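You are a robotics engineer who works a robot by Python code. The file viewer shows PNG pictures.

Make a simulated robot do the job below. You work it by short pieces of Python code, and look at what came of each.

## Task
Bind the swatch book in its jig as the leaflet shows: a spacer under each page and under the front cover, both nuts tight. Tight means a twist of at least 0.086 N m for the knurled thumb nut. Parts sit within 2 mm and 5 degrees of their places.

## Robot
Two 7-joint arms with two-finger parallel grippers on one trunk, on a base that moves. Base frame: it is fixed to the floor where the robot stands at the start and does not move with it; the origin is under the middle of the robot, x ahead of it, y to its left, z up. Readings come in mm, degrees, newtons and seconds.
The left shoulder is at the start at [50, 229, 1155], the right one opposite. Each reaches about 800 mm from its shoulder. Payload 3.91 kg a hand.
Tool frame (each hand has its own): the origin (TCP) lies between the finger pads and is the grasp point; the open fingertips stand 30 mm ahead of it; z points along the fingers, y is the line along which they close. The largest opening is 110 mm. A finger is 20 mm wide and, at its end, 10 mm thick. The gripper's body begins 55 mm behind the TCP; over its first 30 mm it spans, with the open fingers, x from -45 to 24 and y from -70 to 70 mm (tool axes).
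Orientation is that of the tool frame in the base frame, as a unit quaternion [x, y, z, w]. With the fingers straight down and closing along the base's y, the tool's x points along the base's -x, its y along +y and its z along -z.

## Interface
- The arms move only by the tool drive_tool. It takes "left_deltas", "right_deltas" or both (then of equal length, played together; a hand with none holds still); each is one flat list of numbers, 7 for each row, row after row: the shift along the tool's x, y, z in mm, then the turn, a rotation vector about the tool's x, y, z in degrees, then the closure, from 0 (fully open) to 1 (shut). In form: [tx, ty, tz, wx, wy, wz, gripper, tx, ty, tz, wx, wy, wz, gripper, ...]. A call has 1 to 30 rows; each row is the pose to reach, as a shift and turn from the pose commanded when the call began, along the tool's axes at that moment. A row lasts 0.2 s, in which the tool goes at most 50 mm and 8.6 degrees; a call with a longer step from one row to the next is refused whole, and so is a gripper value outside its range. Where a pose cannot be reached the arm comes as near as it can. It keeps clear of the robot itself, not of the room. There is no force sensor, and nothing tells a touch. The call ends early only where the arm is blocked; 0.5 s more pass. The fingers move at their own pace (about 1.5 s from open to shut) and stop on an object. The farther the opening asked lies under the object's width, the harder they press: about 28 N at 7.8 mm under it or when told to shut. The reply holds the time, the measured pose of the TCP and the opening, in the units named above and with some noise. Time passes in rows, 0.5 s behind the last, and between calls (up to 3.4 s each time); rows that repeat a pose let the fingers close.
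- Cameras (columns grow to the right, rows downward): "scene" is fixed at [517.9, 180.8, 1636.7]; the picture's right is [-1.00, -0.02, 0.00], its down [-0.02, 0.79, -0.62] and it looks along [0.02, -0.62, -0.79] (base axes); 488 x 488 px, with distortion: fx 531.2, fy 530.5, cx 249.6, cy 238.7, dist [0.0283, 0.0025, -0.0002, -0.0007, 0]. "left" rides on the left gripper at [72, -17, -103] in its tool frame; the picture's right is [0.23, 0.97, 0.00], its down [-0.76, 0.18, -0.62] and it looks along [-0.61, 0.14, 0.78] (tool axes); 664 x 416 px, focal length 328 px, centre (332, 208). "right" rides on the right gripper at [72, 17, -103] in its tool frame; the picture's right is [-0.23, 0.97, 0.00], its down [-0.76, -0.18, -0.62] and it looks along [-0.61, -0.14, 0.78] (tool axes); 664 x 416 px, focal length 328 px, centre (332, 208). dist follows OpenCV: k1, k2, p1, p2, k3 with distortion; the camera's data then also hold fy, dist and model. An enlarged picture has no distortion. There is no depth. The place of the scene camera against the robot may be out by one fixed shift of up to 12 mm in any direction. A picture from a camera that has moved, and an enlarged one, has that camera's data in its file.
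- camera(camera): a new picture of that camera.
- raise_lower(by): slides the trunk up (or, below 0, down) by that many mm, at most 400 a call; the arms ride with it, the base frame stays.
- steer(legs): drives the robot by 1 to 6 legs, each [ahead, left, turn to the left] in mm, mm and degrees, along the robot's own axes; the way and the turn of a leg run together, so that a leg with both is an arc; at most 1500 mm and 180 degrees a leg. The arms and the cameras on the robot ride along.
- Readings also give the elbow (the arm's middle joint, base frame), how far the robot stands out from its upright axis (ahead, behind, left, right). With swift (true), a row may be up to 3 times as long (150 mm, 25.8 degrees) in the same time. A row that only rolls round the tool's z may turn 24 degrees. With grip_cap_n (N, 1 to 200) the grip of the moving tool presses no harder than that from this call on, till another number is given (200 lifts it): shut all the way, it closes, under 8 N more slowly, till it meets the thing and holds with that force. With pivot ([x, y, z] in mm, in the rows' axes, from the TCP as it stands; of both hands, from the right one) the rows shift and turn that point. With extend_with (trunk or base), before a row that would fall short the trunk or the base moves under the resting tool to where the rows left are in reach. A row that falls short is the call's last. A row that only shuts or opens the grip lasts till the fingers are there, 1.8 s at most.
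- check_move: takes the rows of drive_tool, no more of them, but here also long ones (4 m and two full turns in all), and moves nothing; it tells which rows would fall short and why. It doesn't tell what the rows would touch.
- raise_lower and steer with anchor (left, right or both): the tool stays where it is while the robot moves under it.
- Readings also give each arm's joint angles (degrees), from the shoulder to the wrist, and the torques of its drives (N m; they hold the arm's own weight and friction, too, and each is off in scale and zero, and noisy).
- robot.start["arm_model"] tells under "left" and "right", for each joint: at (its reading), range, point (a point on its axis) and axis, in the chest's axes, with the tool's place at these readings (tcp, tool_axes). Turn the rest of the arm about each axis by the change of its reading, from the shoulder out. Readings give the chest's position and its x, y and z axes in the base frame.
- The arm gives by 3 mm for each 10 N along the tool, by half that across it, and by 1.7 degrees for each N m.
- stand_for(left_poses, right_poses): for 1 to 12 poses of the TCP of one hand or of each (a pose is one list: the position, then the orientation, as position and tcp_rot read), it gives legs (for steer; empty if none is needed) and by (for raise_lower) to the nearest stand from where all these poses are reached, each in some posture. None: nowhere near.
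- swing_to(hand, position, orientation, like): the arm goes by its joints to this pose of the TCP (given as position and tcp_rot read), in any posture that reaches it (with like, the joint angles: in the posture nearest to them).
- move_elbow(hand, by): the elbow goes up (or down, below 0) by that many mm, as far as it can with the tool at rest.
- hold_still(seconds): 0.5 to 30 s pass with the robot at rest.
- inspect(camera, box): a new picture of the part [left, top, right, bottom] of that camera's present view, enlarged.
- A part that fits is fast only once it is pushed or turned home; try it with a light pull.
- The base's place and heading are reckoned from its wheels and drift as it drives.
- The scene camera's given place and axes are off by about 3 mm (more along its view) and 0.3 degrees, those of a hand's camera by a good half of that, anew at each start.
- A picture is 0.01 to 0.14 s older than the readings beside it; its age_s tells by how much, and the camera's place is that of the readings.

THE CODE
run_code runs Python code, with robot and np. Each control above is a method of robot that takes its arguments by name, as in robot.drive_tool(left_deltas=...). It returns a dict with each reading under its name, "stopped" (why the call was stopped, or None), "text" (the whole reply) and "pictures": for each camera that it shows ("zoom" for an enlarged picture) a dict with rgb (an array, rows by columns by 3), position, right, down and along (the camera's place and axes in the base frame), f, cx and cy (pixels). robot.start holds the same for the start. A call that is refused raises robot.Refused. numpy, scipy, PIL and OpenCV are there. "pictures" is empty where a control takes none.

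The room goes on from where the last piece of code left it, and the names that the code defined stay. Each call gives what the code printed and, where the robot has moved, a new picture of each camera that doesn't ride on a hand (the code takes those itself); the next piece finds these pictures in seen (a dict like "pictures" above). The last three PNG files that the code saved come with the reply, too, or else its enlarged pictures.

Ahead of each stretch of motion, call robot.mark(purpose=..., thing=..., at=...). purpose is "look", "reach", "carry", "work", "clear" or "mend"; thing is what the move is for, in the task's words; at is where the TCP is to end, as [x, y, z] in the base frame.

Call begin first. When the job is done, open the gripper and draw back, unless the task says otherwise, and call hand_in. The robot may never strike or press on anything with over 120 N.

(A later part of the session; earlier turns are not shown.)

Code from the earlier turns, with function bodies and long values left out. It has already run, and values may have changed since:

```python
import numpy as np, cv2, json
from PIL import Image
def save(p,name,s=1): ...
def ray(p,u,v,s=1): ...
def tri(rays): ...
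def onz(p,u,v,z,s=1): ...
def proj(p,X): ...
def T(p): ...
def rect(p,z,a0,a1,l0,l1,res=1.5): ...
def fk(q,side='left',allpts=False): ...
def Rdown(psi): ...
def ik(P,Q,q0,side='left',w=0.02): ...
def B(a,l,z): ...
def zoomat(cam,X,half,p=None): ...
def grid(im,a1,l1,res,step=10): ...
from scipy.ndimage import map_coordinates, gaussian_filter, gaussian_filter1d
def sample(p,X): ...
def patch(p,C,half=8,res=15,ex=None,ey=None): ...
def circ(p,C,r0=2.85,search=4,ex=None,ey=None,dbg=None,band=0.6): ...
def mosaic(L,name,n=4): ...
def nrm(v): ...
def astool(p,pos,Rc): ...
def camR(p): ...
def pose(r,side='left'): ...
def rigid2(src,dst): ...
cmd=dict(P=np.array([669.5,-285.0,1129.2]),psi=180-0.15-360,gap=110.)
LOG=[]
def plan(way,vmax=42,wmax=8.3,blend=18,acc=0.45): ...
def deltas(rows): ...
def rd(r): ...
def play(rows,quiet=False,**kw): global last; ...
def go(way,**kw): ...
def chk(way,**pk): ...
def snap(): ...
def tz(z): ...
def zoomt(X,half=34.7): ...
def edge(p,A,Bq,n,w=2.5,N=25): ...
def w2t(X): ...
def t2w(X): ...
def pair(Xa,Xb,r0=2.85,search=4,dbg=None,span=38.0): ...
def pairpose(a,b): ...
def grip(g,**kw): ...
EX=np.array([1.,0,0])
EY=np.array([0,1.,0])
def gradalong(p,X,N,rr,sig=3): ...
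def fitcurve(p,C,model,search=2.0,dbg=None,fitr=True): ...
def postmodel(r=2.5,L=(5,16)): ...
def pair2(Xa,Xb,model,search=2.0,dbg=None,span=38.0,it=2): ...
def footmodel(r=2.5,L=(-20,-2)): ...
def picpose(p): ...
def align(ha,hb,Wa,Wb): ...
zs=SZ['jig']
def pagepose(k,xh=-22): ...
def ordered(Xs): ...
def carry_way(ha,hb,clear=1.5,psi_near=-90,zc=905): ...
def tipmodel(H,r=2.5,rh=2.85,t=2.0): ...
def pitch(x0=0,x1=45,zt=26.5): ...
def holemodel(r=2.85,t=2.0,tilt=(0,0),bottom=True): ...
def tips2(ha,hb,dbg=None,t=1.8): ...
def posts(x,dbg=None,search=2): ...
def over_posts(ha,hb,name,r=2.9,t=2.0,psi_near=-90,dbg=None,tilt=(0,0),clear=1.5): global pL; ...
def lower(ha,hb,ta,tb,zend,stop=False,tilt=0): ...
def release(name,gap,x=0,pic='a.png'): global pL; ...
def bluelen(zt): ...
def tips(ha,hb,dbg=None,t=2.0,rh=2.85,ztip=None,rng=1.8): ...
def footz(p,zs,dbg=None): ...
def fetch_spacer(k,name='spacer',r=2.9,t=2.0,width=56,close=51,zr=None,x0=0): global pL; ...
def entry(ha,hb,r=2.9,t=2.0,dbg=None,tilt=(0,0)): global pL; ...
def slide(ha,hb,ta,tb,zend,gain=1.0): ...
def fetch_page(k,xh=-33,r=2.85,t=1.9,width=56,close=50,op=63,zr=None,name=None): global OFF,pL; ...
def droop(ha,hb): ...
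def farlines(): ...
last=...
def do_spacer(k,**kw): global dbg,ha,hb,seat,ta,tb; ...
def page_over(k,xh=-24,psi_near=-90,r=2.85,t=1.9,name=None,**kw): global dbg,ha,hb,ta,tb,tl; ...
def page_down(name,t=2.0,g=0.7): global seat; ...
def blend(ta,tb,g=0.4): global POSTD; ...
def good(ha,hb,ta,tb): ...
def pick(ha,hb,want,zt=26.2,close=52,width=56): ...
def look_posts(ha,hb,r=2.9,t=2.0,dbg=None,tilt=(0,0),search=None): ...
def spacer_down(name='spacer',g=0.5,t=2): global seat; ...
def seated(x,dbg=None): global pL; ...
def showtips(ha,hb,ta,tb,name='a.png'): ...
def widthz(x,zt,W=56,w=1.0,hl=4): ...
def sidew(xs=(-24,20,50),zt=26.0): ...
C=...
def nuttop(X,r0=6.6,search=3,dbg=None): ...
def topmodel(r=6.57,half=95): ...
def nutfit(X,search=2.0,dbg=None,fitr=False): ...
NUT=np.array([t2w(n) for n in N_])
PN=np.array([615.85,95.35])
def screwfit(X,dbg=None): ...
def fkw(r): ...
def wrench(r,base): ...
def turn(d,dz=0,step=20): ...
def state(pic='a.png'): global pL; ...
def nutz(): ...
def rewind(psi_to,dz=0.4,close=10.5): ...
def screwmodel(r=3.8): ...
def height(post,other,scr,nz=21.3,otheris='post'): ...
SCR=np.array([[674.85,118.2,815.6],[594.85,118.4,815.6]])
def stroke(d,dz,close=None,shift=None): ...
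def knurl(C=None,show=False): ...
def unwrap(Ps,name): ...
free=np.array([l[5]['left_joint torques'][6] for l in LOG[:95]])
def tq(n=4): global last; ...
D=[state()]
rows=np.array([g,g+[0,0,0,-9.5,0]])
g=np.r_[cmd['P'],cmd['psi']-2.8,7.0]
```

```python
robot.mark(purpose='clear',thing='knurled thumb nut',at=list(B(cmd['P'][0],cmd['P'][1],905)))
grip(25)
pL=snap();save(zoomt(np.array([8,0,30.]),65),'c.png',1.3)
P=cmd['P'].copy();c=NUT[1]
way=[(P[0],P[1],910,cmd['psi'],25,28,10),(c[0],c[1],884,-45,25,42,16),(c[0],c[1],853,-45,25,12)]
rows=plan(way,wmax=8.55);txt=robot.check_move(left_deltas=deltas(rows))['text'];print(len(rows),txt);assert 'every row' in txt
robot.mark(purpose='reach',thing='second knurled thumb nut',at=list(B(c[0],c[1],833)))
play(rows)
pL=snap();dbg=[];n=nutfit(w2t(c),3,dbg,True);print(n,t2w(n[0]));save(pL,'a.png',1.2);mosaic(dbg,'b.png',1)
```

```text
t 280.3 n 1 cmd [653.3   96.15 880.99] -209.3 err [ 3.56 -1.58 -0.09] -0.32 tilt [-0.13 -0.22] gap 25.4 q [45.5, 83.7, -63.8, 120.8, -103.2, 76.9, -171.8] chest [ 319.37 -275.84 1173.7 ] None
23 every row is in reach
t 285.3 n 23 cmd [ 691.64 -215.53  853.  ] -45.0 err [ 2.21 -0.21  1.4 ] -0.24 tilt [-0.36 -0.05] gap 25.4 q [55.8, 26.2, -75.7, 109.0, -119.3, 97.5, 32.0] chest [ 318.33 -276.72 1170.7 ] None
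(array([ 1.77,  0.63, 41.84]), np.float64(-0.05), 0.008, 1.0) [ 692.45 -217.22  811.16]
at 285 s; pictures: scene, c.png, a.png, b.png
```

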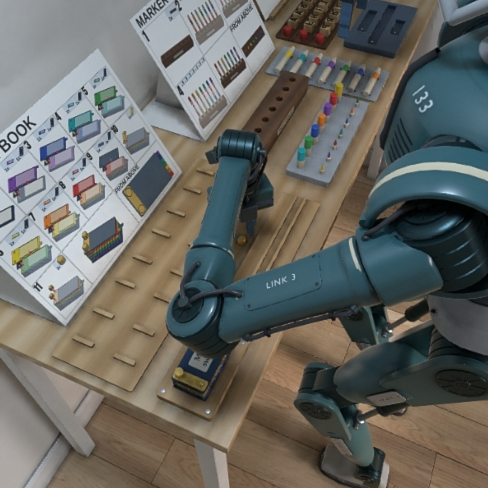

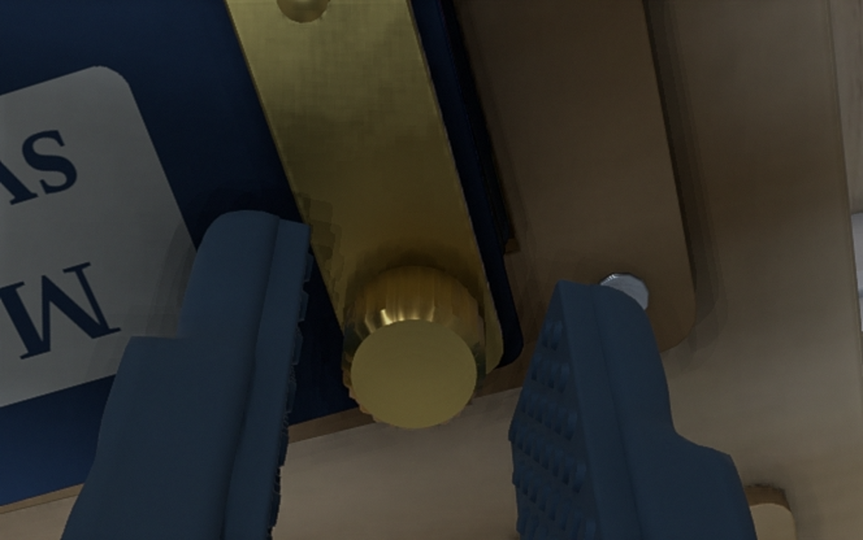

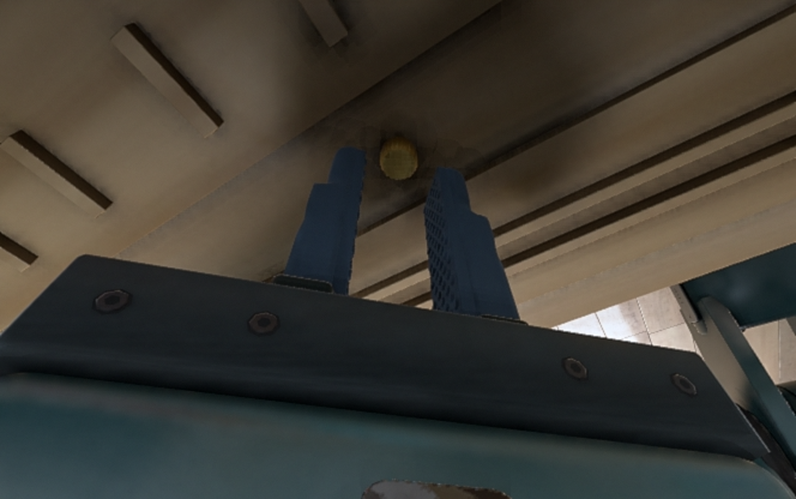

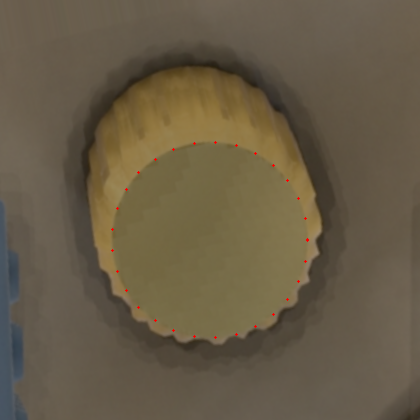

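```python
G=t2w(np.array([1.3*0.8,0.74*0.8,42.3])-[0,0,21.5])
rows=plan([(G[0],G[1],G[2]+9,-45,25,12,5),(*G,-45,23,7)],acc=0.2)
play(np.vstack([rows,rows[-1]]))
pL=snap();dbg=[];n=nutfit(np.array([0,0,21.5]),2,dbg,True);print(n)
assert abs(n[0][0])<0.9 and abs(n[0][1])<1.5 and abs(n[1]-0.02)<0.1
grip(10.5);assert 12.5<last['left_finger_gap']<17
P=cmd['P'].copy()
way=[(P[0],P[1],894,-45,10.5,28,14),(*PN,918,122,10.5,42,10),(*PN,900,122,10.5,8)]
rows=plan(way,wmax=8.55);txt=robot.check_move(left_deltas=deltas(rows))['text'];print(len(rows),txt);assert 'every row' in txt
robot.mark(purpose='carry',thing='second knurled thumb nut',at=list(B(*PN,883)))
play(rows)
pL=snap();n=nutfit(np.array([0,0,21.3]),1.5,dbg,True);print(n,last['left_joint torques'],fkw(last)[0]-cmd['P'])
save(zoomt(np.array([0,5,40.]),65),'a.png',1.5);mosaic(dbg,'b.png',2)
```

```text
t 286.3 n 4 cmd [ 691.96 -216.68  832.2 ] -45.0 err [ 2.28  0.02 -0.9 ] -0.08 tilt [-0.22  0.04] gap 22.4 q [54.2, 25.8, -77.2, 106.7, -121.5, 95.0, 30.9] chest [ 318.29 -276.63 1170.7 ] None
(array([-0.79,  1.  , 21.5 ]), np.float64(0.02), 0.007, 0.97)
t 287.1 n 1 cmd [ 691.96 -216.68  832.2 ] -45.0 err [ 2.28  0.02 -0.9 ] -0.08 tilt [-0.22  0.04] gap 14.5 q [54.2, 25.8, -77.2, 106.7, -121.5, 95.0, 30.9] chest [ 318.33 -276.72 1170.7 ] None
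25 every row is in reach
t 292.5 n 25 cmd [615.85  95.35 900.  ] 122.0 err [ 0.81 -0.24  0.6 ] 0.08 tilt [ 0.11 -0.03] gap 14.5 q [32.1, 92.3, -51.2, 129.4, -100.8, 74.0, 161.6] chest [ 318.38 -276.59 1171.2 ] None
(array([-0.78,  0.06, 21.3 ]), np.float64(0.02), 0.02, 0.9) [3.53, 9.05, 5.19, 2.77, -0.14, -0.24, 0.02] [ 1.01 -1.32 -0.67]
at 292 s; pictures: scene, a.png, b.png
```

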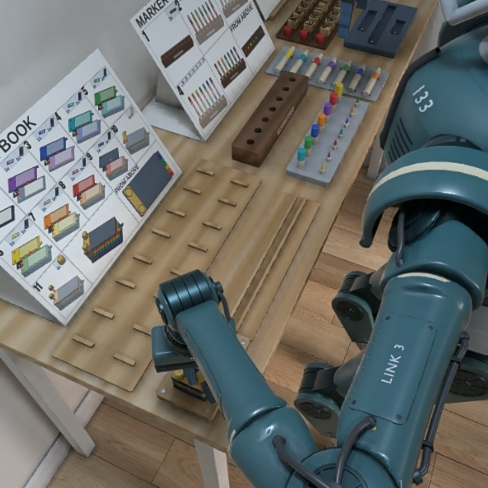

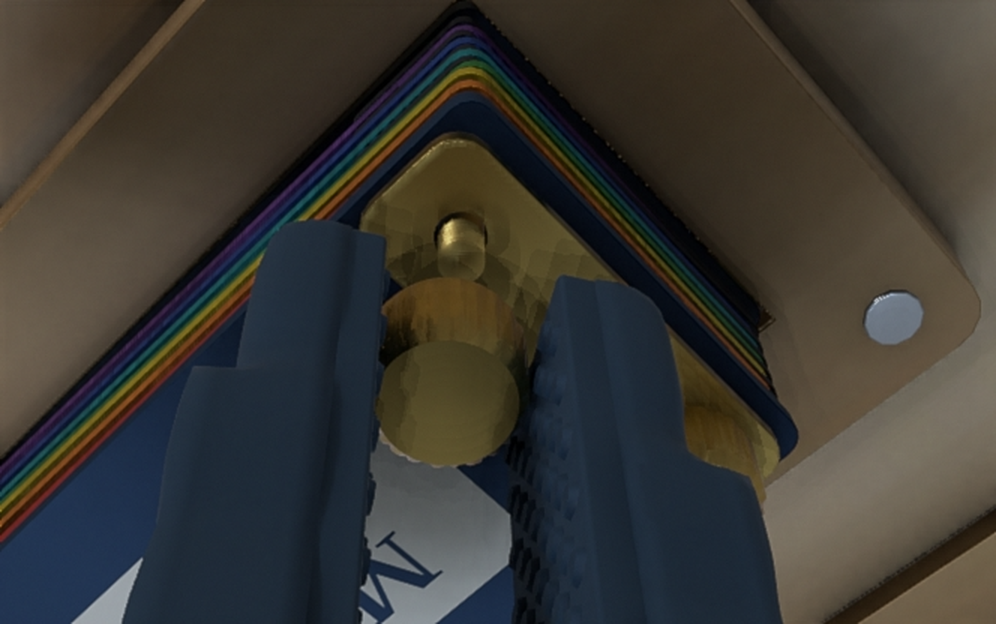

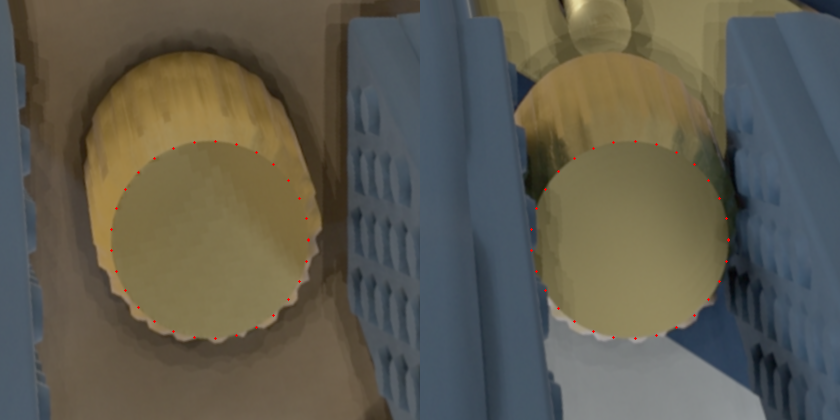

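```python
dbg=[]
X=w2t([*PN,851.7]);o=fitcurve(zoomt(X),X,postmodel(L=(0.5,2)),search=2.0,fitr=False,dbg=dbg);print(o,t2w(o[0]))
s=screwfit(w2t(SCR[0]),dbg);print(s,t2w(s[0]))
mosaic(dbg,'b.png',2)
Wp=t2w(o[0])[:2];Wp=PN+0.6*(Wp-PN);NO=np.array([n[0][0],0,0])
tg=Wp-(Rdown(122)@NO)[:2];print(Wp,tg)
assert np.linalg.norm(Wp-PN)<1.5
BASE=np.array(last['left_joint torques']);fk0=fkw(last)[0]-cmd['P']
go([(*tg,889,122,10.5,6,2),(*tg,883.2,122,10.5,2)],acc=0.12)
D=[state()]
```

```text
(array([ 0.69,  1.06, 48.3 ]), np.float64(4.263078488380727e-05), 0.02302969692240486, 0.819672131147541) [616.39  96.5  851.7 ]
(array([-11.38,  62.63,  84.4 ]), np.float64(3.746358654721771), 0.03550963984111277, 0.9166666666666666) [674.99 118.89 815.6 ]
[616.17  96.04] [615.76  96.7 ]
t 293.6 n 5 cmd [615.76  96.7  883.2 ] 122.0 err [ 1.97 -0.27  0.9 ] -0.08 tilt [ 0.11 -0.03] gap 14.5 q [30.6, 91.2, -52.5, 128.2, -103.2, 72.2, 161.6] chest [ 318.47 -276.55 1172.3 ] None
  fk err [ 1.81 -0.83  1.78] F [-1.05  1.02  3.35] tq [3.16, 9.11, 4.55, 2.88, -0.13, -0.59, -0.02] gap 14.5
  nut (array([-0.83,  0.04, 21.3 ]), np.float64(0.04), 0.021, 0.87)
at 294 s; pictures: scene, b.png, a.png
```

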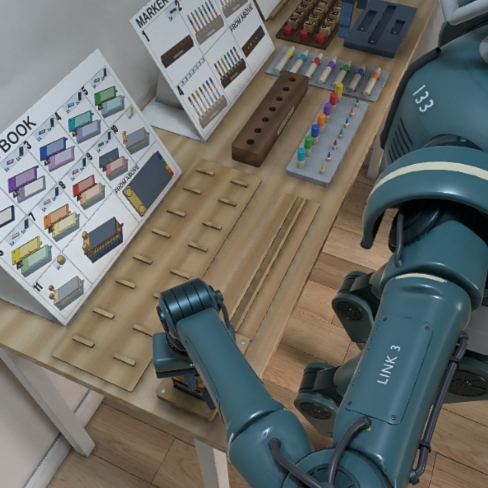

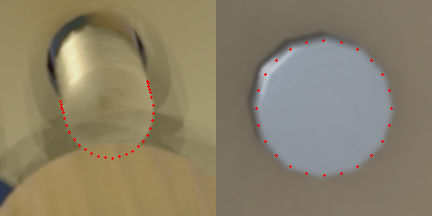

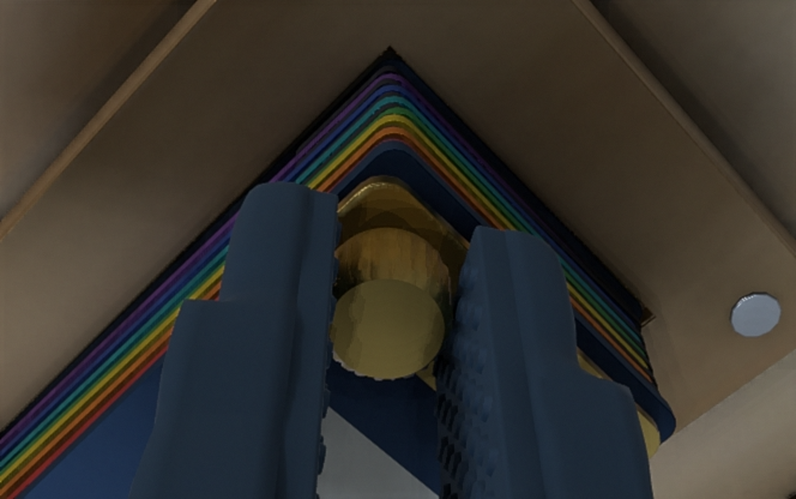

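```python
def turn_about(d,dz,off,step=20):
    rows=turn(d,dz,step);C=cmd['P'][:2]+(Rdown(cmd['psi'])@off)[:2]
    for w in rows: w[:2]=C-(Rdown(w[3])@off)[:2]
    return rows
robot.mark(purpose='work',thing='second knurled thumb nut',at=list(B(*Wp,881)))
try: play(turn_about(-326,-0.5,NO))
except robot.Refused as e:
    print('refused',e);play(turn_about(-163,-0.1,NO,8.4));play(turn_about(-163,-0.4,NO,8.4))
D.append(state());unwrap(D,'b.png')
def height2(nz=21.3):
    s=screwfit(w2t(SCR[0]))[0];n=nutfit(np.array([0,0,nz]),2.5,None,True)
    return n,t2w(s)
assert last['left_joint torques'][6]>-0.06
rows=turn(326,0.3,23.5);rows[:,4]=22
for i,w in enumerate(rows): f=min(1,(i+1)/5);w[:2]=cmd['P'][:2]*(1-f)+Wp*f
play(np.vstack([np.r_[cmd['P'],cmd['psi'],22.],rows]))
pL=snap();print(height2());save(zoomt(np.array([5,0,30.]),65),'c.png',1.2)
```

```text
t 297.7 n 18 cmd [615.46  96.35 882.7 ] -204.0 err [1.86 0.77 1.8 ] -0.03 tilt [ 0.11 -0.  ] gap 14.5 q [24.8, 91.2, -47.1, 128.3, -103.4, 72.0, -164.1] chest [ 318.75 -276.43 1172.2 ] None
  fk err [ 1.26 -1.18  0.55] F [ 0.13  0.96 -1.07] tq [3.58, 10.14, 5.33, 3.39, 0.0, -0.39, 0.02] gap 14.5
  nut (array([-0.81,  0.04, 21.3 ]), np.float64(0.05), 0.021, 0.9)
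t 301.5 n 16 cmd [616.17  96.04 883.  ] 122.0 err [2.16 0.76 0.2 ] -0.08 tilt [0.25 0.04] gap 21.8 q [22.1, 91.4, -44.3, 128.2, -103.3, 71.7, 161.7] chest [ 318.79 -276.52 1172.2 ] None
((array([-0.27, -0.37, 21.3 ]), np.float64(0.03), 0.009, 0.98), array([674.4 , 118.22, 815.6 ]))
at 302 s; pictures: scene, a.png, b.png, c.png
```

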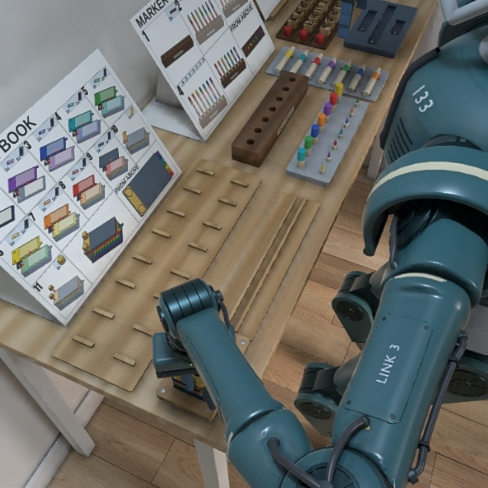

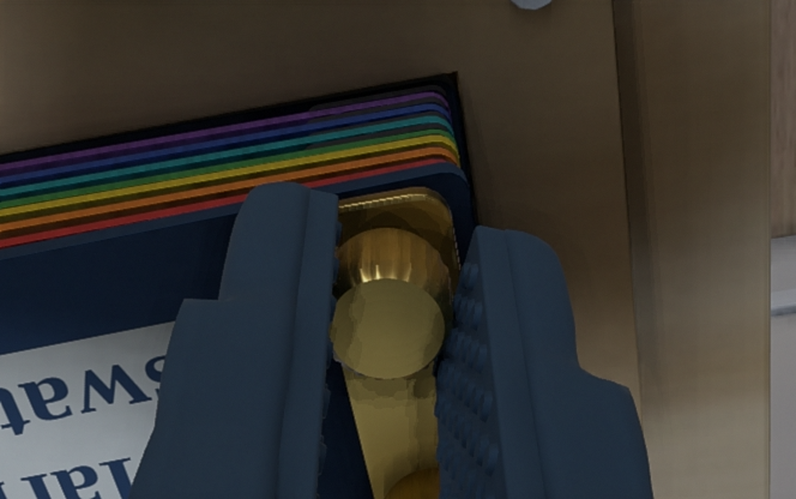

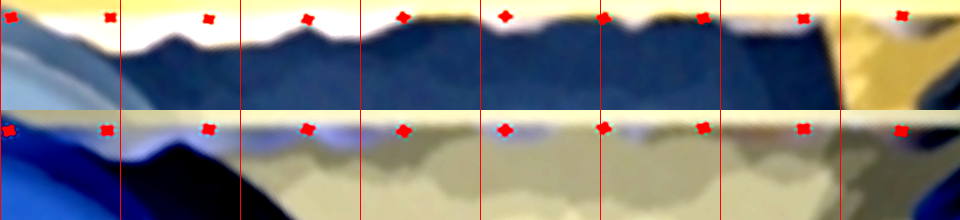

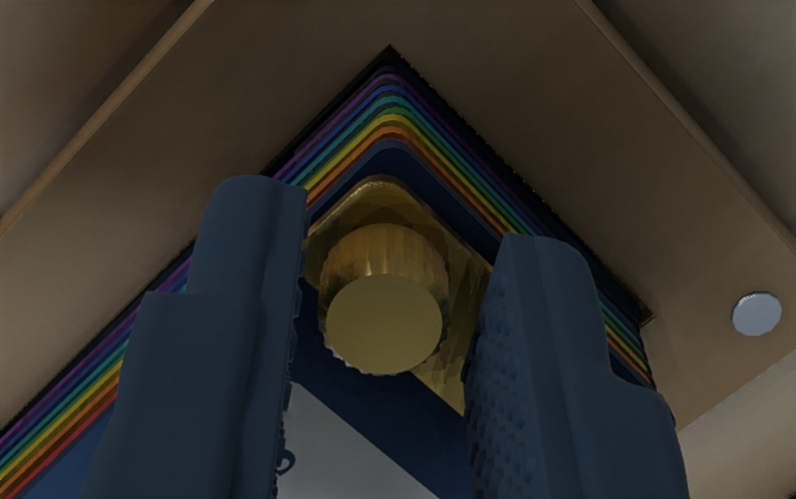

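```python
D=[]
for i in range(3):
    d=[];n=nutfit(np.array([0,0,21.3]),2.5,d,True);print('before',n);D.append(d[0])
    assert np.abs(n[0][:2]).max()<1.6
    BASE=np.array(last['left_joint torques'])
    stroke(-326,-0.55,close=10.5,shift=[0.35*n[0][0],0.35*n[0][1],0]);D.append(state())
    if last['left_joint torques'][6]<-0.06: print('tight?');break
    rewind(122,dz=0.0);pL=snap();print(T(last['left_elbow']))
unwrap(D,'b.png');print(height2());save(zoomt(np.array([5,0,30.]),65),'c.png',1.2)
```

```text
before (array([-0.27, -0.37, 21.3 ]), np.float64(0.04), 0.009, 1.0)
t 306.1 n 20 cmd [616.11  95.89 882.45] -204.0 err [ 3.11  0.09 -1.05] -0.18 tilt [-0.12 -0.11] gap 14.3 q [18.1, 90.9, -40.2, 127.9, -103.2, 72.2, -164.4] chest [ 318.75 -276.43 1172.3 ] None
  fk err [ 2.3  -0.68  0.76] F [ 0.21 -0.52 -1.54] tq [3.71, 10.66, 5.49, 3.24, -0.15, -0.11, 0.01] gap 14.3
  nut (array([-0.14,  0.07, 21.3 ]), np.float64(0.1), 0.023, 0.89)
t 310.1 n 16 cmd [616.11  95.89 882.45] 122.0 err [ 2.65 -0.1  -1.05] 0.17 tilt [0. 0.] gap 22.4 q [17.0, 91.0, -39.3, 128.1, -103.4, 72.0, 162.2] chest [ 318.7  -276.56 1172.2 ] None
[ 390.43  262.85 1169.4 ]
before (array([ 0.21,  0.45, 21.3 ]), np.float64(0.07), 0.008, 1.0)
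t 314.6 n 20 cmd [616.21  96.03 881.9 ] -204.0 err [ 2.72  0.14 -1.  ] -0.03 tilt [-0.   -0.11] gap 14.3 q [14.0, 91.2, -36.5, 128.0, -103.3, 71.6, -164.2] chest [ 318.7  -276.56 1172.3 ] None
  fk err [ 1.58 -0.87  0.53] F [-0.58  0.47  1.68] tq [3.63, 10.59, 5.13, 2.97, -0.03, -0.27, 0.01] gap 14.3
  nut (array([ 0.13,  0.04, 21.3 ]), np.float64(0.08), 0.023, 0.82)
t 318.6 n 16 cmd [616.21  96.03 881.9 ] 122.0 err [ 3.1  -0.24 -1.  ] 0.24 tilt [-0.03 -0.11] gap 22.1 q [14.1, 91.0, -36.5, 128.0, -103.4, 71.8, 162.1] chest [ 318.79 -276.52 1172.3 ] None
[ 387.59  263.92 1172.2 ]
before (array([ 1.23, -0.33, 21.3 ]), np.float64(0.06), 0.009, 0.97)
t 323.1 n 20 cmd [615.88  96.34 881.35] -204.0 err [ 2.83 -0.68 -0.45] -0.03 tilt [-0.   -0.11] gap 14.2 q [11.6, 91.1, -34.2, 127.9, -103.4, 71.7, -164.2] chest [ 318.66 -276.47 1172.2 ] None
  fk err [ 1.72 -0.8   0.19] F [ 0.31 -0.13 -1.54] tq [3.77, 10.29, 5.48, 3.07, -0.09, -0.17, 0.02] gap 14.2
  nut (array([-0.05,  0.01, 21.3 ]), np.float64(0.06), 0.023, 0.9)
t 327.0 n 16 cmd [615.88  96.34 881.35] 122.0 err [ 2.49 -1.16  0.55] 0.24 tilt [0. 0.] gap 22.5 q [12.5, 91.2, -35.0, 128.1, -103.3, 71.6, 162.2] chest [ 318.79 -276.52 1172.2 ] None
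[ 385.85  261.88 1173.8 ]
((array([ 1.38,  0.1 , 21.3 ]), np.float64(-0.01), 0.008, 0.98), array([674.26, 119.15, 815.6 ]))
at 327 s; pictures: scene, a.png, b.png, c.png
```

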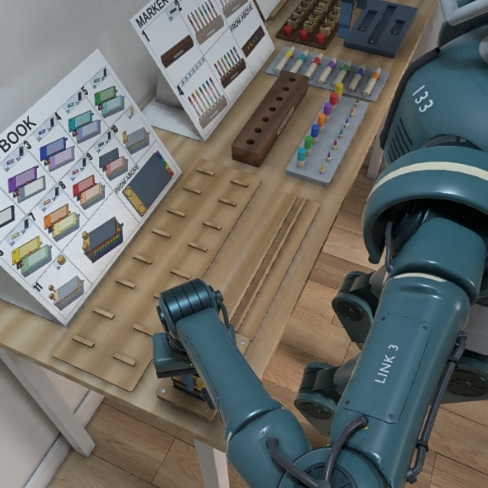

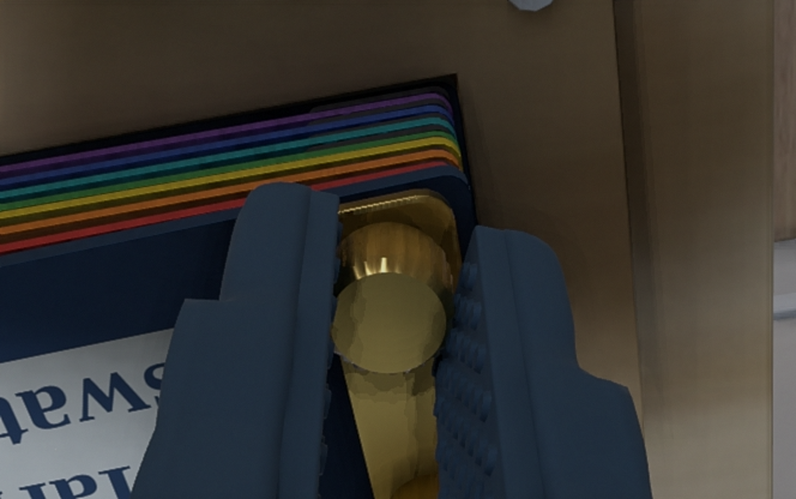

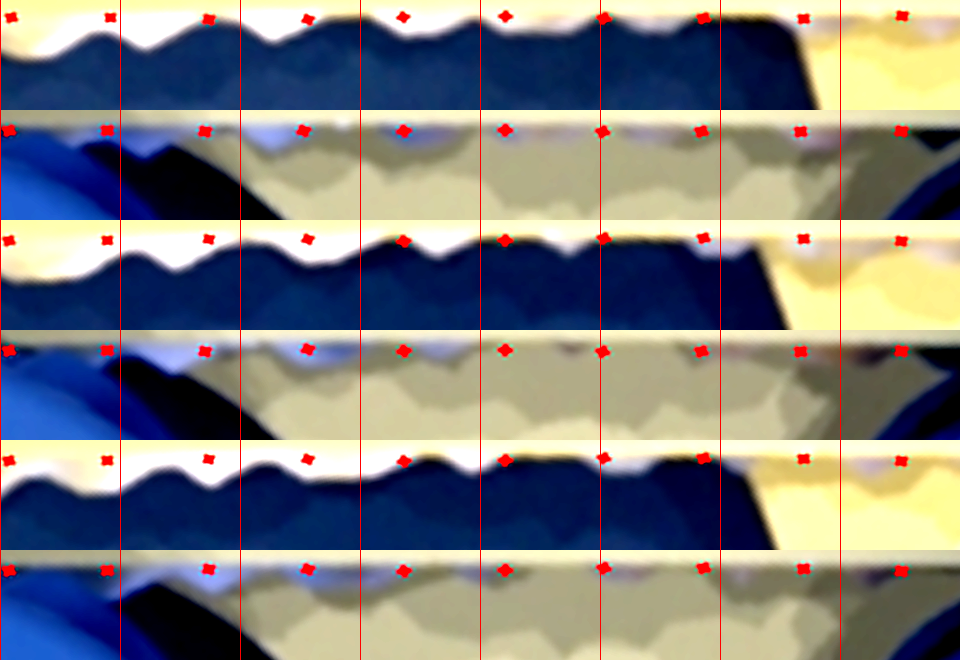

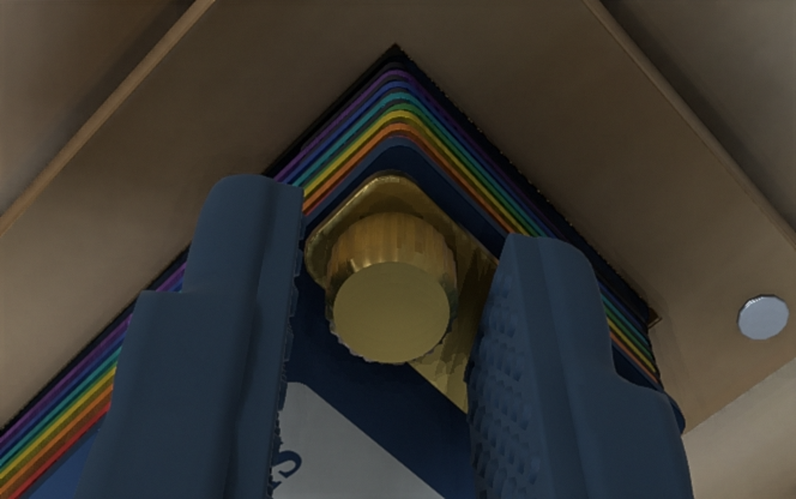

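```python
d=[];n=nutfit(np.array([0,0,21.3]),2.5,d,True);D=[d[0]];BASE=np.array(last['left_joint torques'])
stroke(-190,-0.35,close=10.5,shift=[0.35*n[0][0],0.35*n[0][1],0]);D.append(state())
for i in range(2):
    if last['left_joint torques'][6]<-0.055: break
    stroke(-50,-0.06);D.append(state())
unwrap(D,'b.png')
```

```text
t 330.1 n 13 cmd [615.65  96.76 881.  ] -68.0 err [ 2.32 -1.42  0.4 ] -0.46 tilt [ 0.02 -0.26] gap 14.8 q [11.0, 91.3, -33.7, 127.9, -103.1, 71.3, -28.6] chest [ 318.59 -276.82 1172.3 ] None
  fk err [ 1.9  -1.85  0.89] F [ 0.92 -2.    1.91] tq [2.82, 11.66, 4.13, 2.38, -0.31, 0.18, 0.01] gap 14.8
  nut (array([ 0.57, -0.12, 21.3 ]), np.float64(-0.01), 0.008, 0.9)
t 331.4 n 4 cmd [615.65  96.76 880.94] -118.0 err [ 2.84 -1.64 -0.04] -0.1 tilt [0. 0.] gap 14.7 q [10.6, 91.3, -33.3, 128.0, -103.3, 71.4, -78.3] chest [ 318.55 -276.73 1172.3 ] None
  fk err [ 1.71 -1.76  0.98] F [ 0.64 -0.29  1.25] tq [2.98, 10.32, 4.41, 3.29, -0.15, -0.08, 0.01] gap 14.7
  nut (array([ 1.26, -0.13, 21.3 ]), np.float64(0.01), 0.008, 0.98)
t 332.7 n 4 cmd [615.65  96.76 880.88] -168.0 err [ 3.01 -1.78 -0.08] -0.14 tilt [0. 0.] gap 14.7 q [10.3, 91.3, -32.9, 128.0, -103.3, 71.5, -128.2] chest [ 318.7  -276.56 1172.2 ] None
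  fk err [ 2.03 -1.5   1.27] F [ 0.47 -0.22 -1.59] tq [3.93, 10.54, 5.18, 3.17, -0.1, -0.12, -0.03] gap 14.7
  nut (array([ 1.23, -0.13, 21.3 ]), np.float64(0.03), 0.01, 0.93)
at 333 s; pictures: scene, a.png, b.png
```

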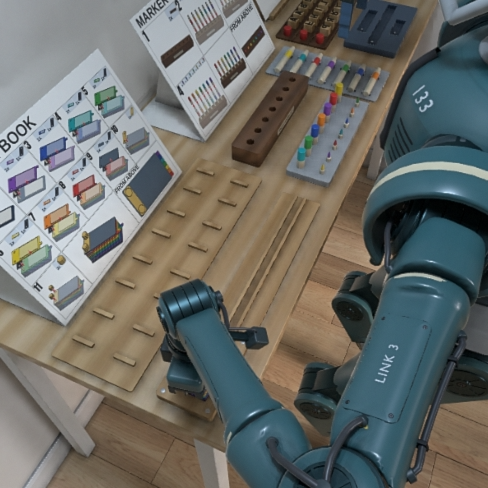

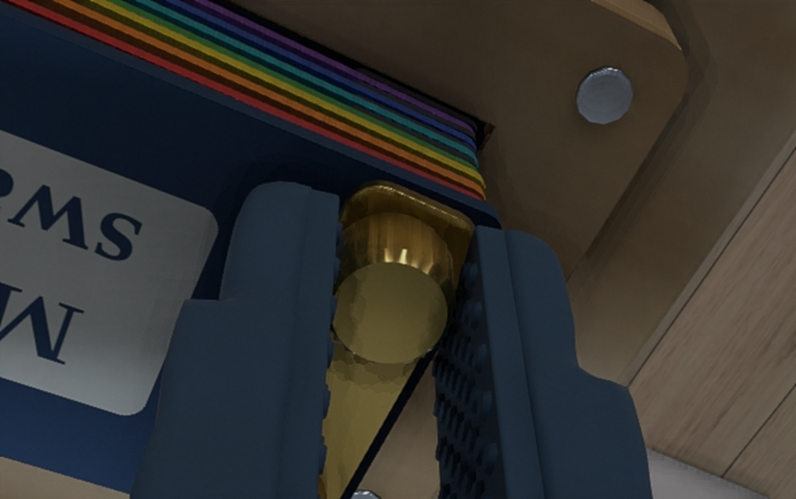

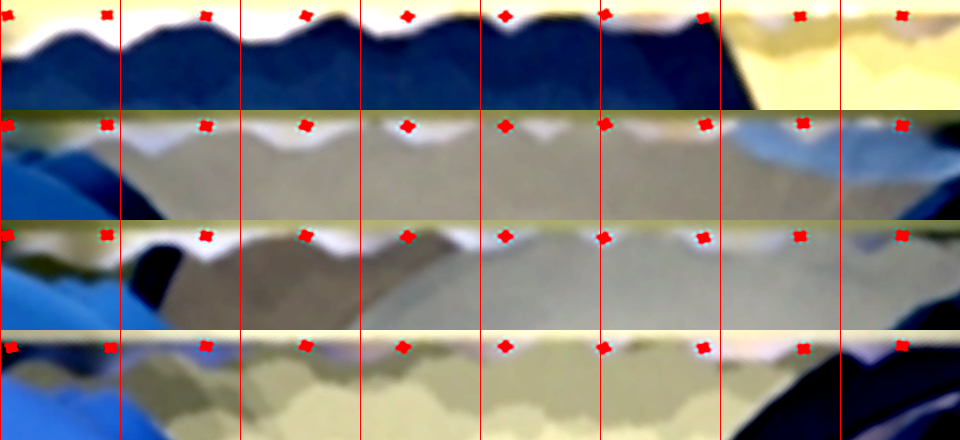

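```python
off=np.array([1.0,0,0]);g=np.r_[cmd['P'],cmd['psi'],7.0];g0=cmd['gap'];cmd['gap']=7.0;rows=turn_about(-20,-0.03,off,12);cmd['gap']=g0
play(np.vstack([g,rows]));D=[D[-1],state()]
if last['left_joint torques'][6]>-0.12:
    play(turn_about(-20,-0.03,off,12));D.append(state())
unwrap(D,'b.png')
```

```text
t 334.0 n 4 cmd [615.67  96.42 880.85] -188.0 err [ 3.08 -1.62 -0.05] -0.32 tilt [0. 0.] gap 14.0 q [10.1, 91.2, -32.8, 128.0, -103.5, 71.6, -148.4] chest [ 318.79 -276.52 1172.2 ] None
  fk err [ 1.78 -0.99  0.62] F [ 0.11 -0.22 -1.3 ] tq [3.85, 10.81, 5.26, 3.02, -0.13, -0.19, 0.04] gap 14.0
  nut (array([ 1.25, -0.1 , 21.3 ]), np.float64(-0.0), 0.023, 0.85)
t 335.5 n 3 cmd [615.56  96.09 880.82] -208.0 err [ 2.58 -0.89 -0.12] 0.18 tilt [ 0.11 -0.12] gap 14.0 q [9.9, 91.5, -32.7, 128.2, -103.5, 71.3, -167.7] chest [ 318.75 -276.43 1172.2 ] None
  fk err [ 1.38 -0.62  1.14] F [ 0.75  0.08 -2.38] tq [4.24, 10.32, 5.25, 3.28, 0.0, -0.11, -0.14] gap 14.0
  nut (array([-0.14, -0.06, 21.3 ]), np.float64(0.02), 0.024, 0.84)
at 335 s; pictures: scene, a.png, b.png
```

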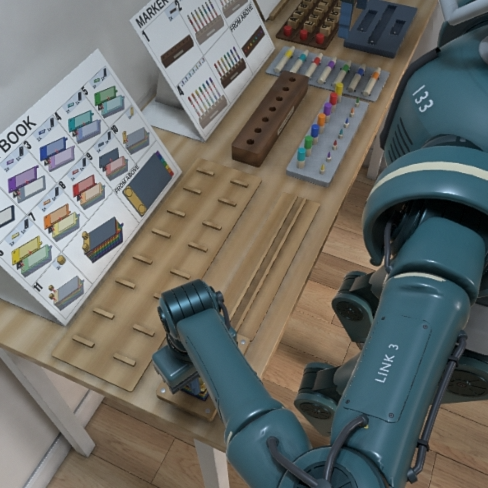

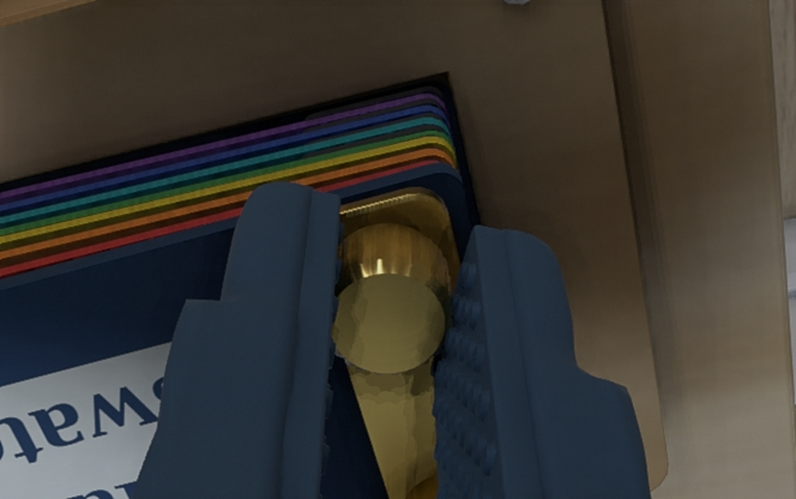

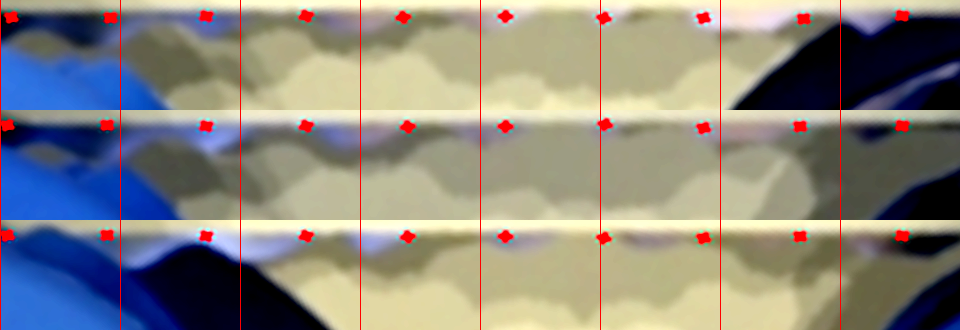

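```python
g=np.r_[cmd['P'],cmd['psi']-3.3,7.0]
txt=robot.check_move(left_deltas=deltas([g]))['text'];print(txt);assert 'every row' in txt
play([g]);D=[D[-1],state()];unwrap(D,'b.png')
```

```text
every row is in reach
t 336.0 n 1 cmd [615.56  96.09 880.82] -211.3 err [ 2.74 -1.26 -0.12] -0.11 tilt [0.02 0.23] gap 13.9 q [10.0, 91.1, -32.6, 128.2, -103.8, 71.8, -171.1] chest [ 318.58 -276.28 1172.2 ] None
  fk err [ 1.79 -0.98  1.01] F [-0.66  1.99 -1.93] tq [4.52, 9.48, 5.66, 3.56, 0.14, -0.62, -0.05] gap 13.9
  nut (array([-0.15, -0.08, 21.3 ]), np.float64(0.02), 0.022, 0.89)
at 336 s; pictures: scene, a.png, b.png
```

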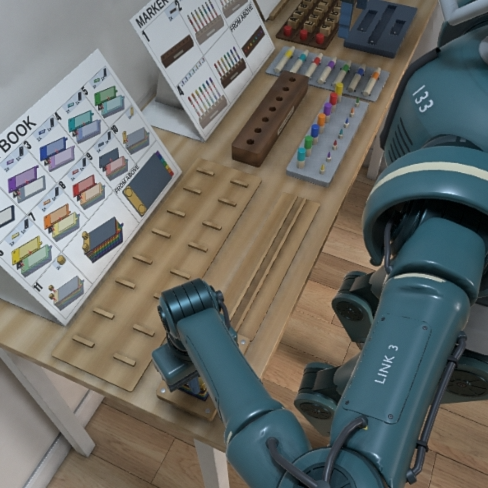

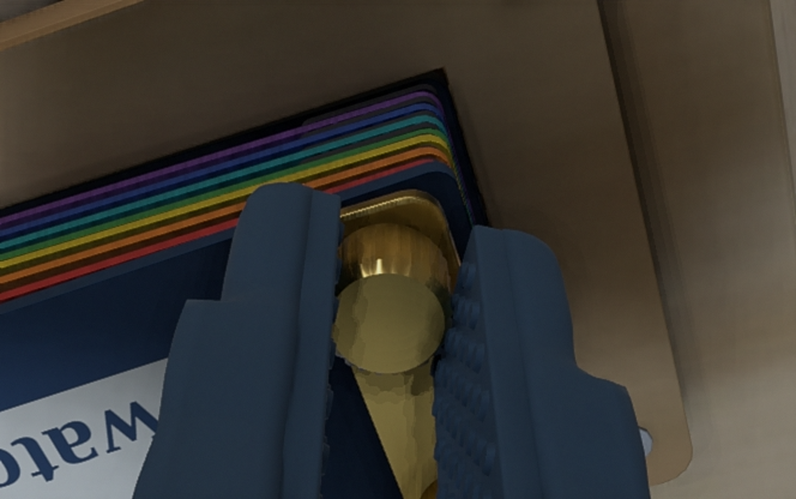

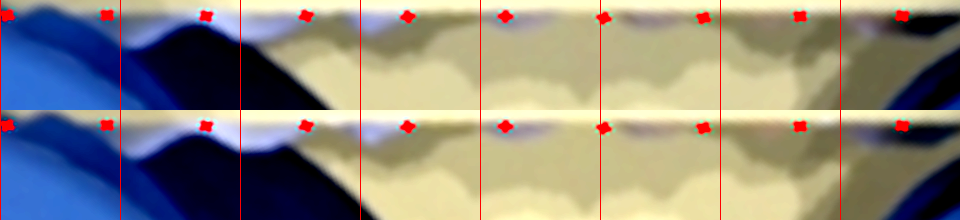

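```python
dirs=[(np.sign(LOG[i][1]-LOG[i-1][1]),LOG[i][5]['left_joint torques'][6]) for i in range(1,len(LOG)) if abs(LOG[i][1]-LOG[i-1][1])>30 and (LOG[i][5]['left_finger_gap']>18 or LOG[i][0][2]>890)]
for s_ in(-1,1): v=[t for s,t in dirs if s==s_];print(s_,np.mean(v).round(3),len(v))
rewind(-121,dz=0.0)
pL=snap();d=[];n=nutfit(np.array([0,0,21.3]),2.5,d,True);print(n);D=[d[0]];BASE=np.array(last['left_joint torques'])
g=np.r_[t2w([0.35*n[0][0],0.35*n[0][1],0]),cmd['psi'],22.];g2=g.copy();g2[4]=7
play([g,g2,g2+[0,0,0,-7,0],g2+[0,0,0,-14,0],g2+[0,0,0,-20,0]]);D.append(state())
unwrap(D,'b.png')
```

```text
-1 0.042 4
1 0.018 15
t 337.9 n 6 cmd [615.56  96.09 880.82] -121.0 err [ 2.86 -1.54 -0.42] 0.0 tilt [0. 0.] gap 22.0 q [10.2, 91.2, -32.9, 128.1, -103.5, 71.4, -81.0] chest [ 318.79 -276.52 1172.2 ] None
(array([ 0.46, -0.76, 21.3 ]), np.float64(0.02), 0.009, 0.98)
t 339.5 n 5 cmd [615.7   95.81 880.82] -141.0 err [ 1.81  0.1  -0.22] -0.13 tilt [0. 0.] gap 13.9 q [10.1, 91.2, -32.8, 128.1, -103.6, 71.5, -101.0] chest [ 318.79 -276.52 1172.2 ] None
  fk err [ 2.03 -0.94  0.76] F [ 0.3  -0.83 -1.07] tq [3.6, 10.34, 5.27, 3.12, -0.1, -0.07, -0.06] gap 13.9
  nut (array([ 0.44, -0.05, 21.3 ]), np.float64(0.03), 0.023, 0.9)
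at 339 s; pictures: scene, a.png, b.png
```

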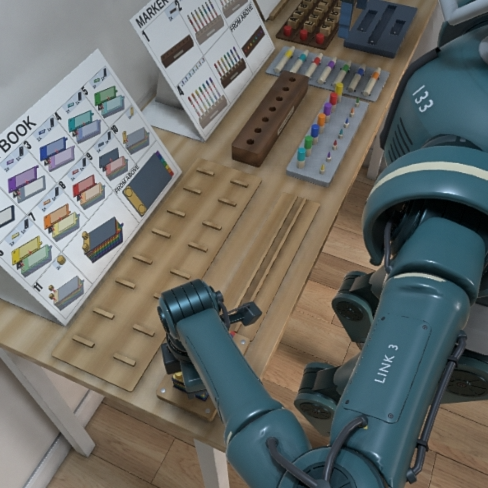

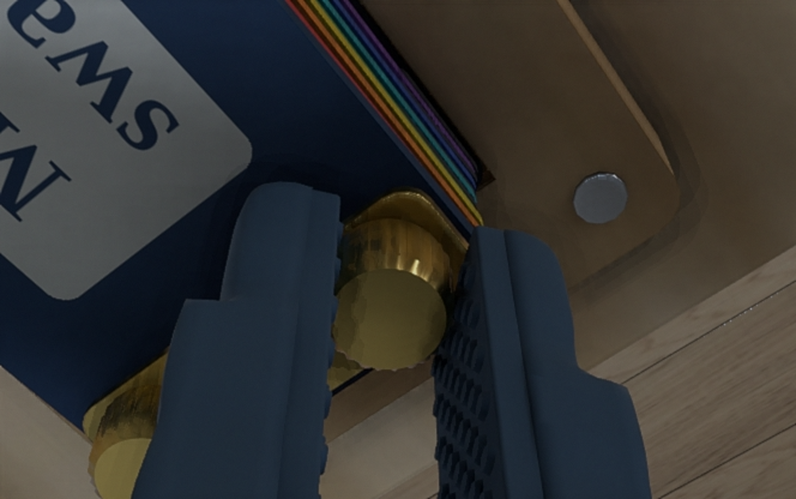

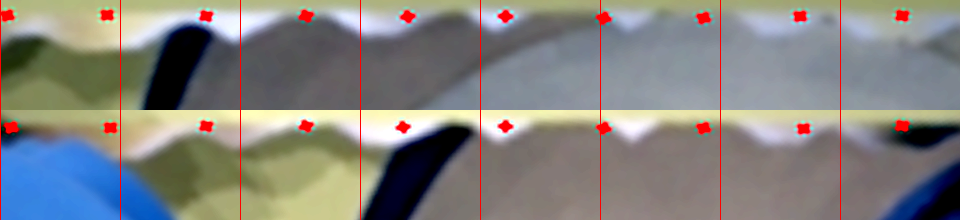

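```python
for i in range(3):
    stroke(-22,-0.03);D.append(state())
    if last['left_joint torques'][6]<-0.15: break
unwrap(D,'b.png')
```

```text
t 340.5 n 3 cmd [615.7   95.81 880.79] -163.0 err [ 2.04  0.08 -0.19] -0.19 tilt [0.11 0.04] gap 14.1 q [9.9, 91.1, -32.6, 128.0, -103.6, 71.5, -123.1] chest [ 318.7  -276.56 1172.3 ] None
  fk err [ 2.22 -0.99  0.6 ] F [-0.02  0.38 -1.05] tq [4.03, 11.4, 5.17, 3.32, 0.1, -0.34, 0.01] gap 14.1
  nut (array([ 0.2 , -0.02, 21.3 ]), np.float64(0.03), 0.019, 0.84)
t 341.8 n 3 cmd [615.7   95.81 880.76] -185.0 err [ 2.04  0.08 -0.26] -0.13 tilt [0.11 0.02] gap 14.5 q [9.8, 91.2, -32.5, 128.1, -103.6, 71.4, -145.0] chest [ 318.7  -276.56 1172.2 ] None
  fk err [ 2.14 -1.21  0.82] F [ 0.03 -0.62 -1.07] tq [4.01, 10.83, 5.18, 3.2, -0.11, -0.16, 0.01] gap 14.5
  nut (array([ 0.24, -0.  , 21.3 ]), np.float64(0.03), 0.023, 0.93)
t 345.3 n 3 cmd [615.7   95.81 880.73] -207.0 err [2.09 0.21 0.27] -0.21 tilt [ 0.23 -0.01] gap 14.5 q [9.7, 91.3, -32.4, 128.0, -103.4, 71.4, -167.2] chest [ 318.79 -276.52 1172.2 ] None
  fk err [ 2.03 -0.52  0.96] F [-0.58 -0.6  -0.64] tq [4.25, 10.37, 5.28, 2.98, -0.17, -0.26, 0.01] gap 14.5
  nut (array([-0.2 , -0.01, 21.3 ]), np.float64(0.03), 0.024, 0.85)
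at 348 s; pictures: scene, a.png, b.png
```

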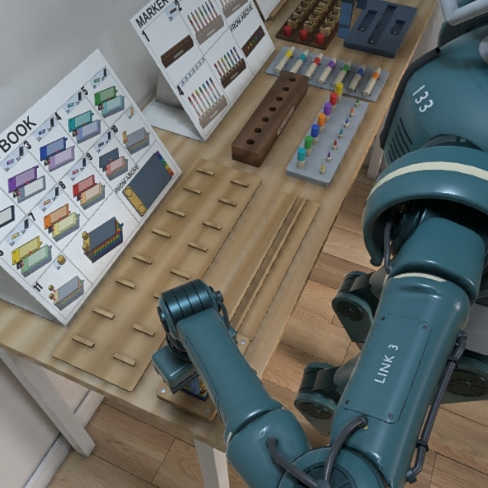

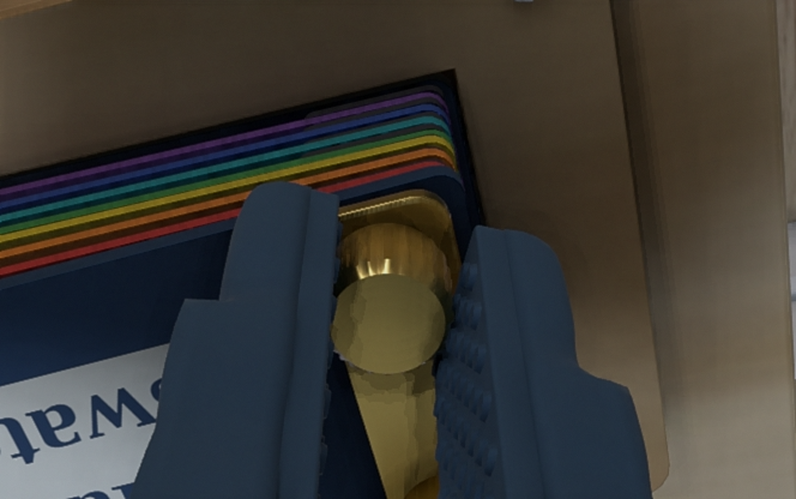

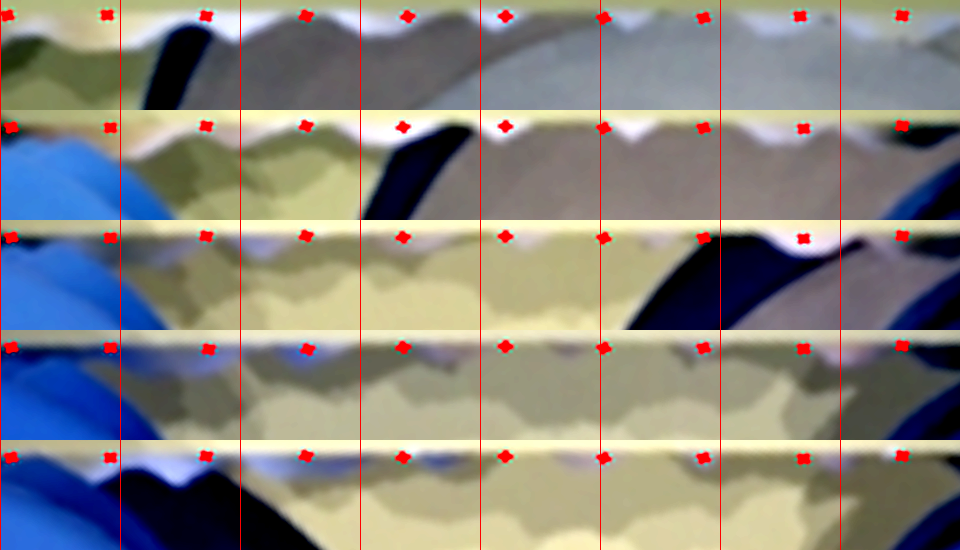

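```python
import os,glob
fs=sorted(glob.glob('*_zoom.png'),key=lambda f:int(f.split('_')[0]));print(len(fs),fs[-6:]);print(Image.open(fs[-1]).info)
def tex(zs,C):
    Pm=np.mean([patch(z,C,7,20,EY,-EX) for z in zs],0).mean(-1);Pm=np.log(Pm)
    H=gaussian_filter(Pm,1.5)-gaussian_filter(Pm,10);g=(np.arange(280)-139.5)/20;m=np.hypot(*np.meshgrid(g,g))<5.6
    return np.clip(128+H*m/np.std(H[m])*45,0,255).astype(np.uint8)
C=nutfit(np.array([0,0,21.3]),1)[0]
zs=[zoomt(C) for i in range(8)]
Image.fromarray(np.hstack([tex(zs[:1],C),tex(zs,C)])).resize((1120,560)).save('a.png')
```

```text
0 []
Traceback (most recent call last):
  File "code107", line 3, in <module>
    fs=sorted(glob.glob('*_zoom.png'),key=lambda f:int(f.split('_')[0]));print(len(fs),fs[-6:]);print(Image.open(fs[-1]).info)
                                                                                                                 ~~^^^^
IndexError: list index out of range
at 348 s; pictures: none, as the robot has not moved
```

```python
def tex(zs,C):
    Pm=np.mean([patch(z,C,7,20,EY,-EX) for z in zs],0).mean(-1);Pm=np.log(Pm)
    H=gaussian_filter(Pm,1.5)-gaussian_filter(Pm,10);g=(np.arange(280)-139.5)/20;m=np.hypot(*np.meshgrid(g,g))<5.6
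    return np.clip(128+H*m/np.std(H[m])*45,0,255).astype(np.uint8)
C=nutfit(np.array([0,0,21.3]),1)[0]
zs=[zoomt(C) for i in range(8)]
Image.fromarray(np.hstack([tex(zs[:1],C),tex(zs,C)])).resize((1120,560)).save('a.png')
def big(zs,C): 
    Pm=np.mean([patch(z,C+[2,0,0],12,40,EY,-EX) for z in zs],0);return (255*(np.clip(Pm/Pm.max(),0,1))**0.7).astype(np.uint8)
B0=big(zs,C);Image.fromarray(B0).save('b.png')
```

```text
at 352 s; pictures: a.png, b.png
```

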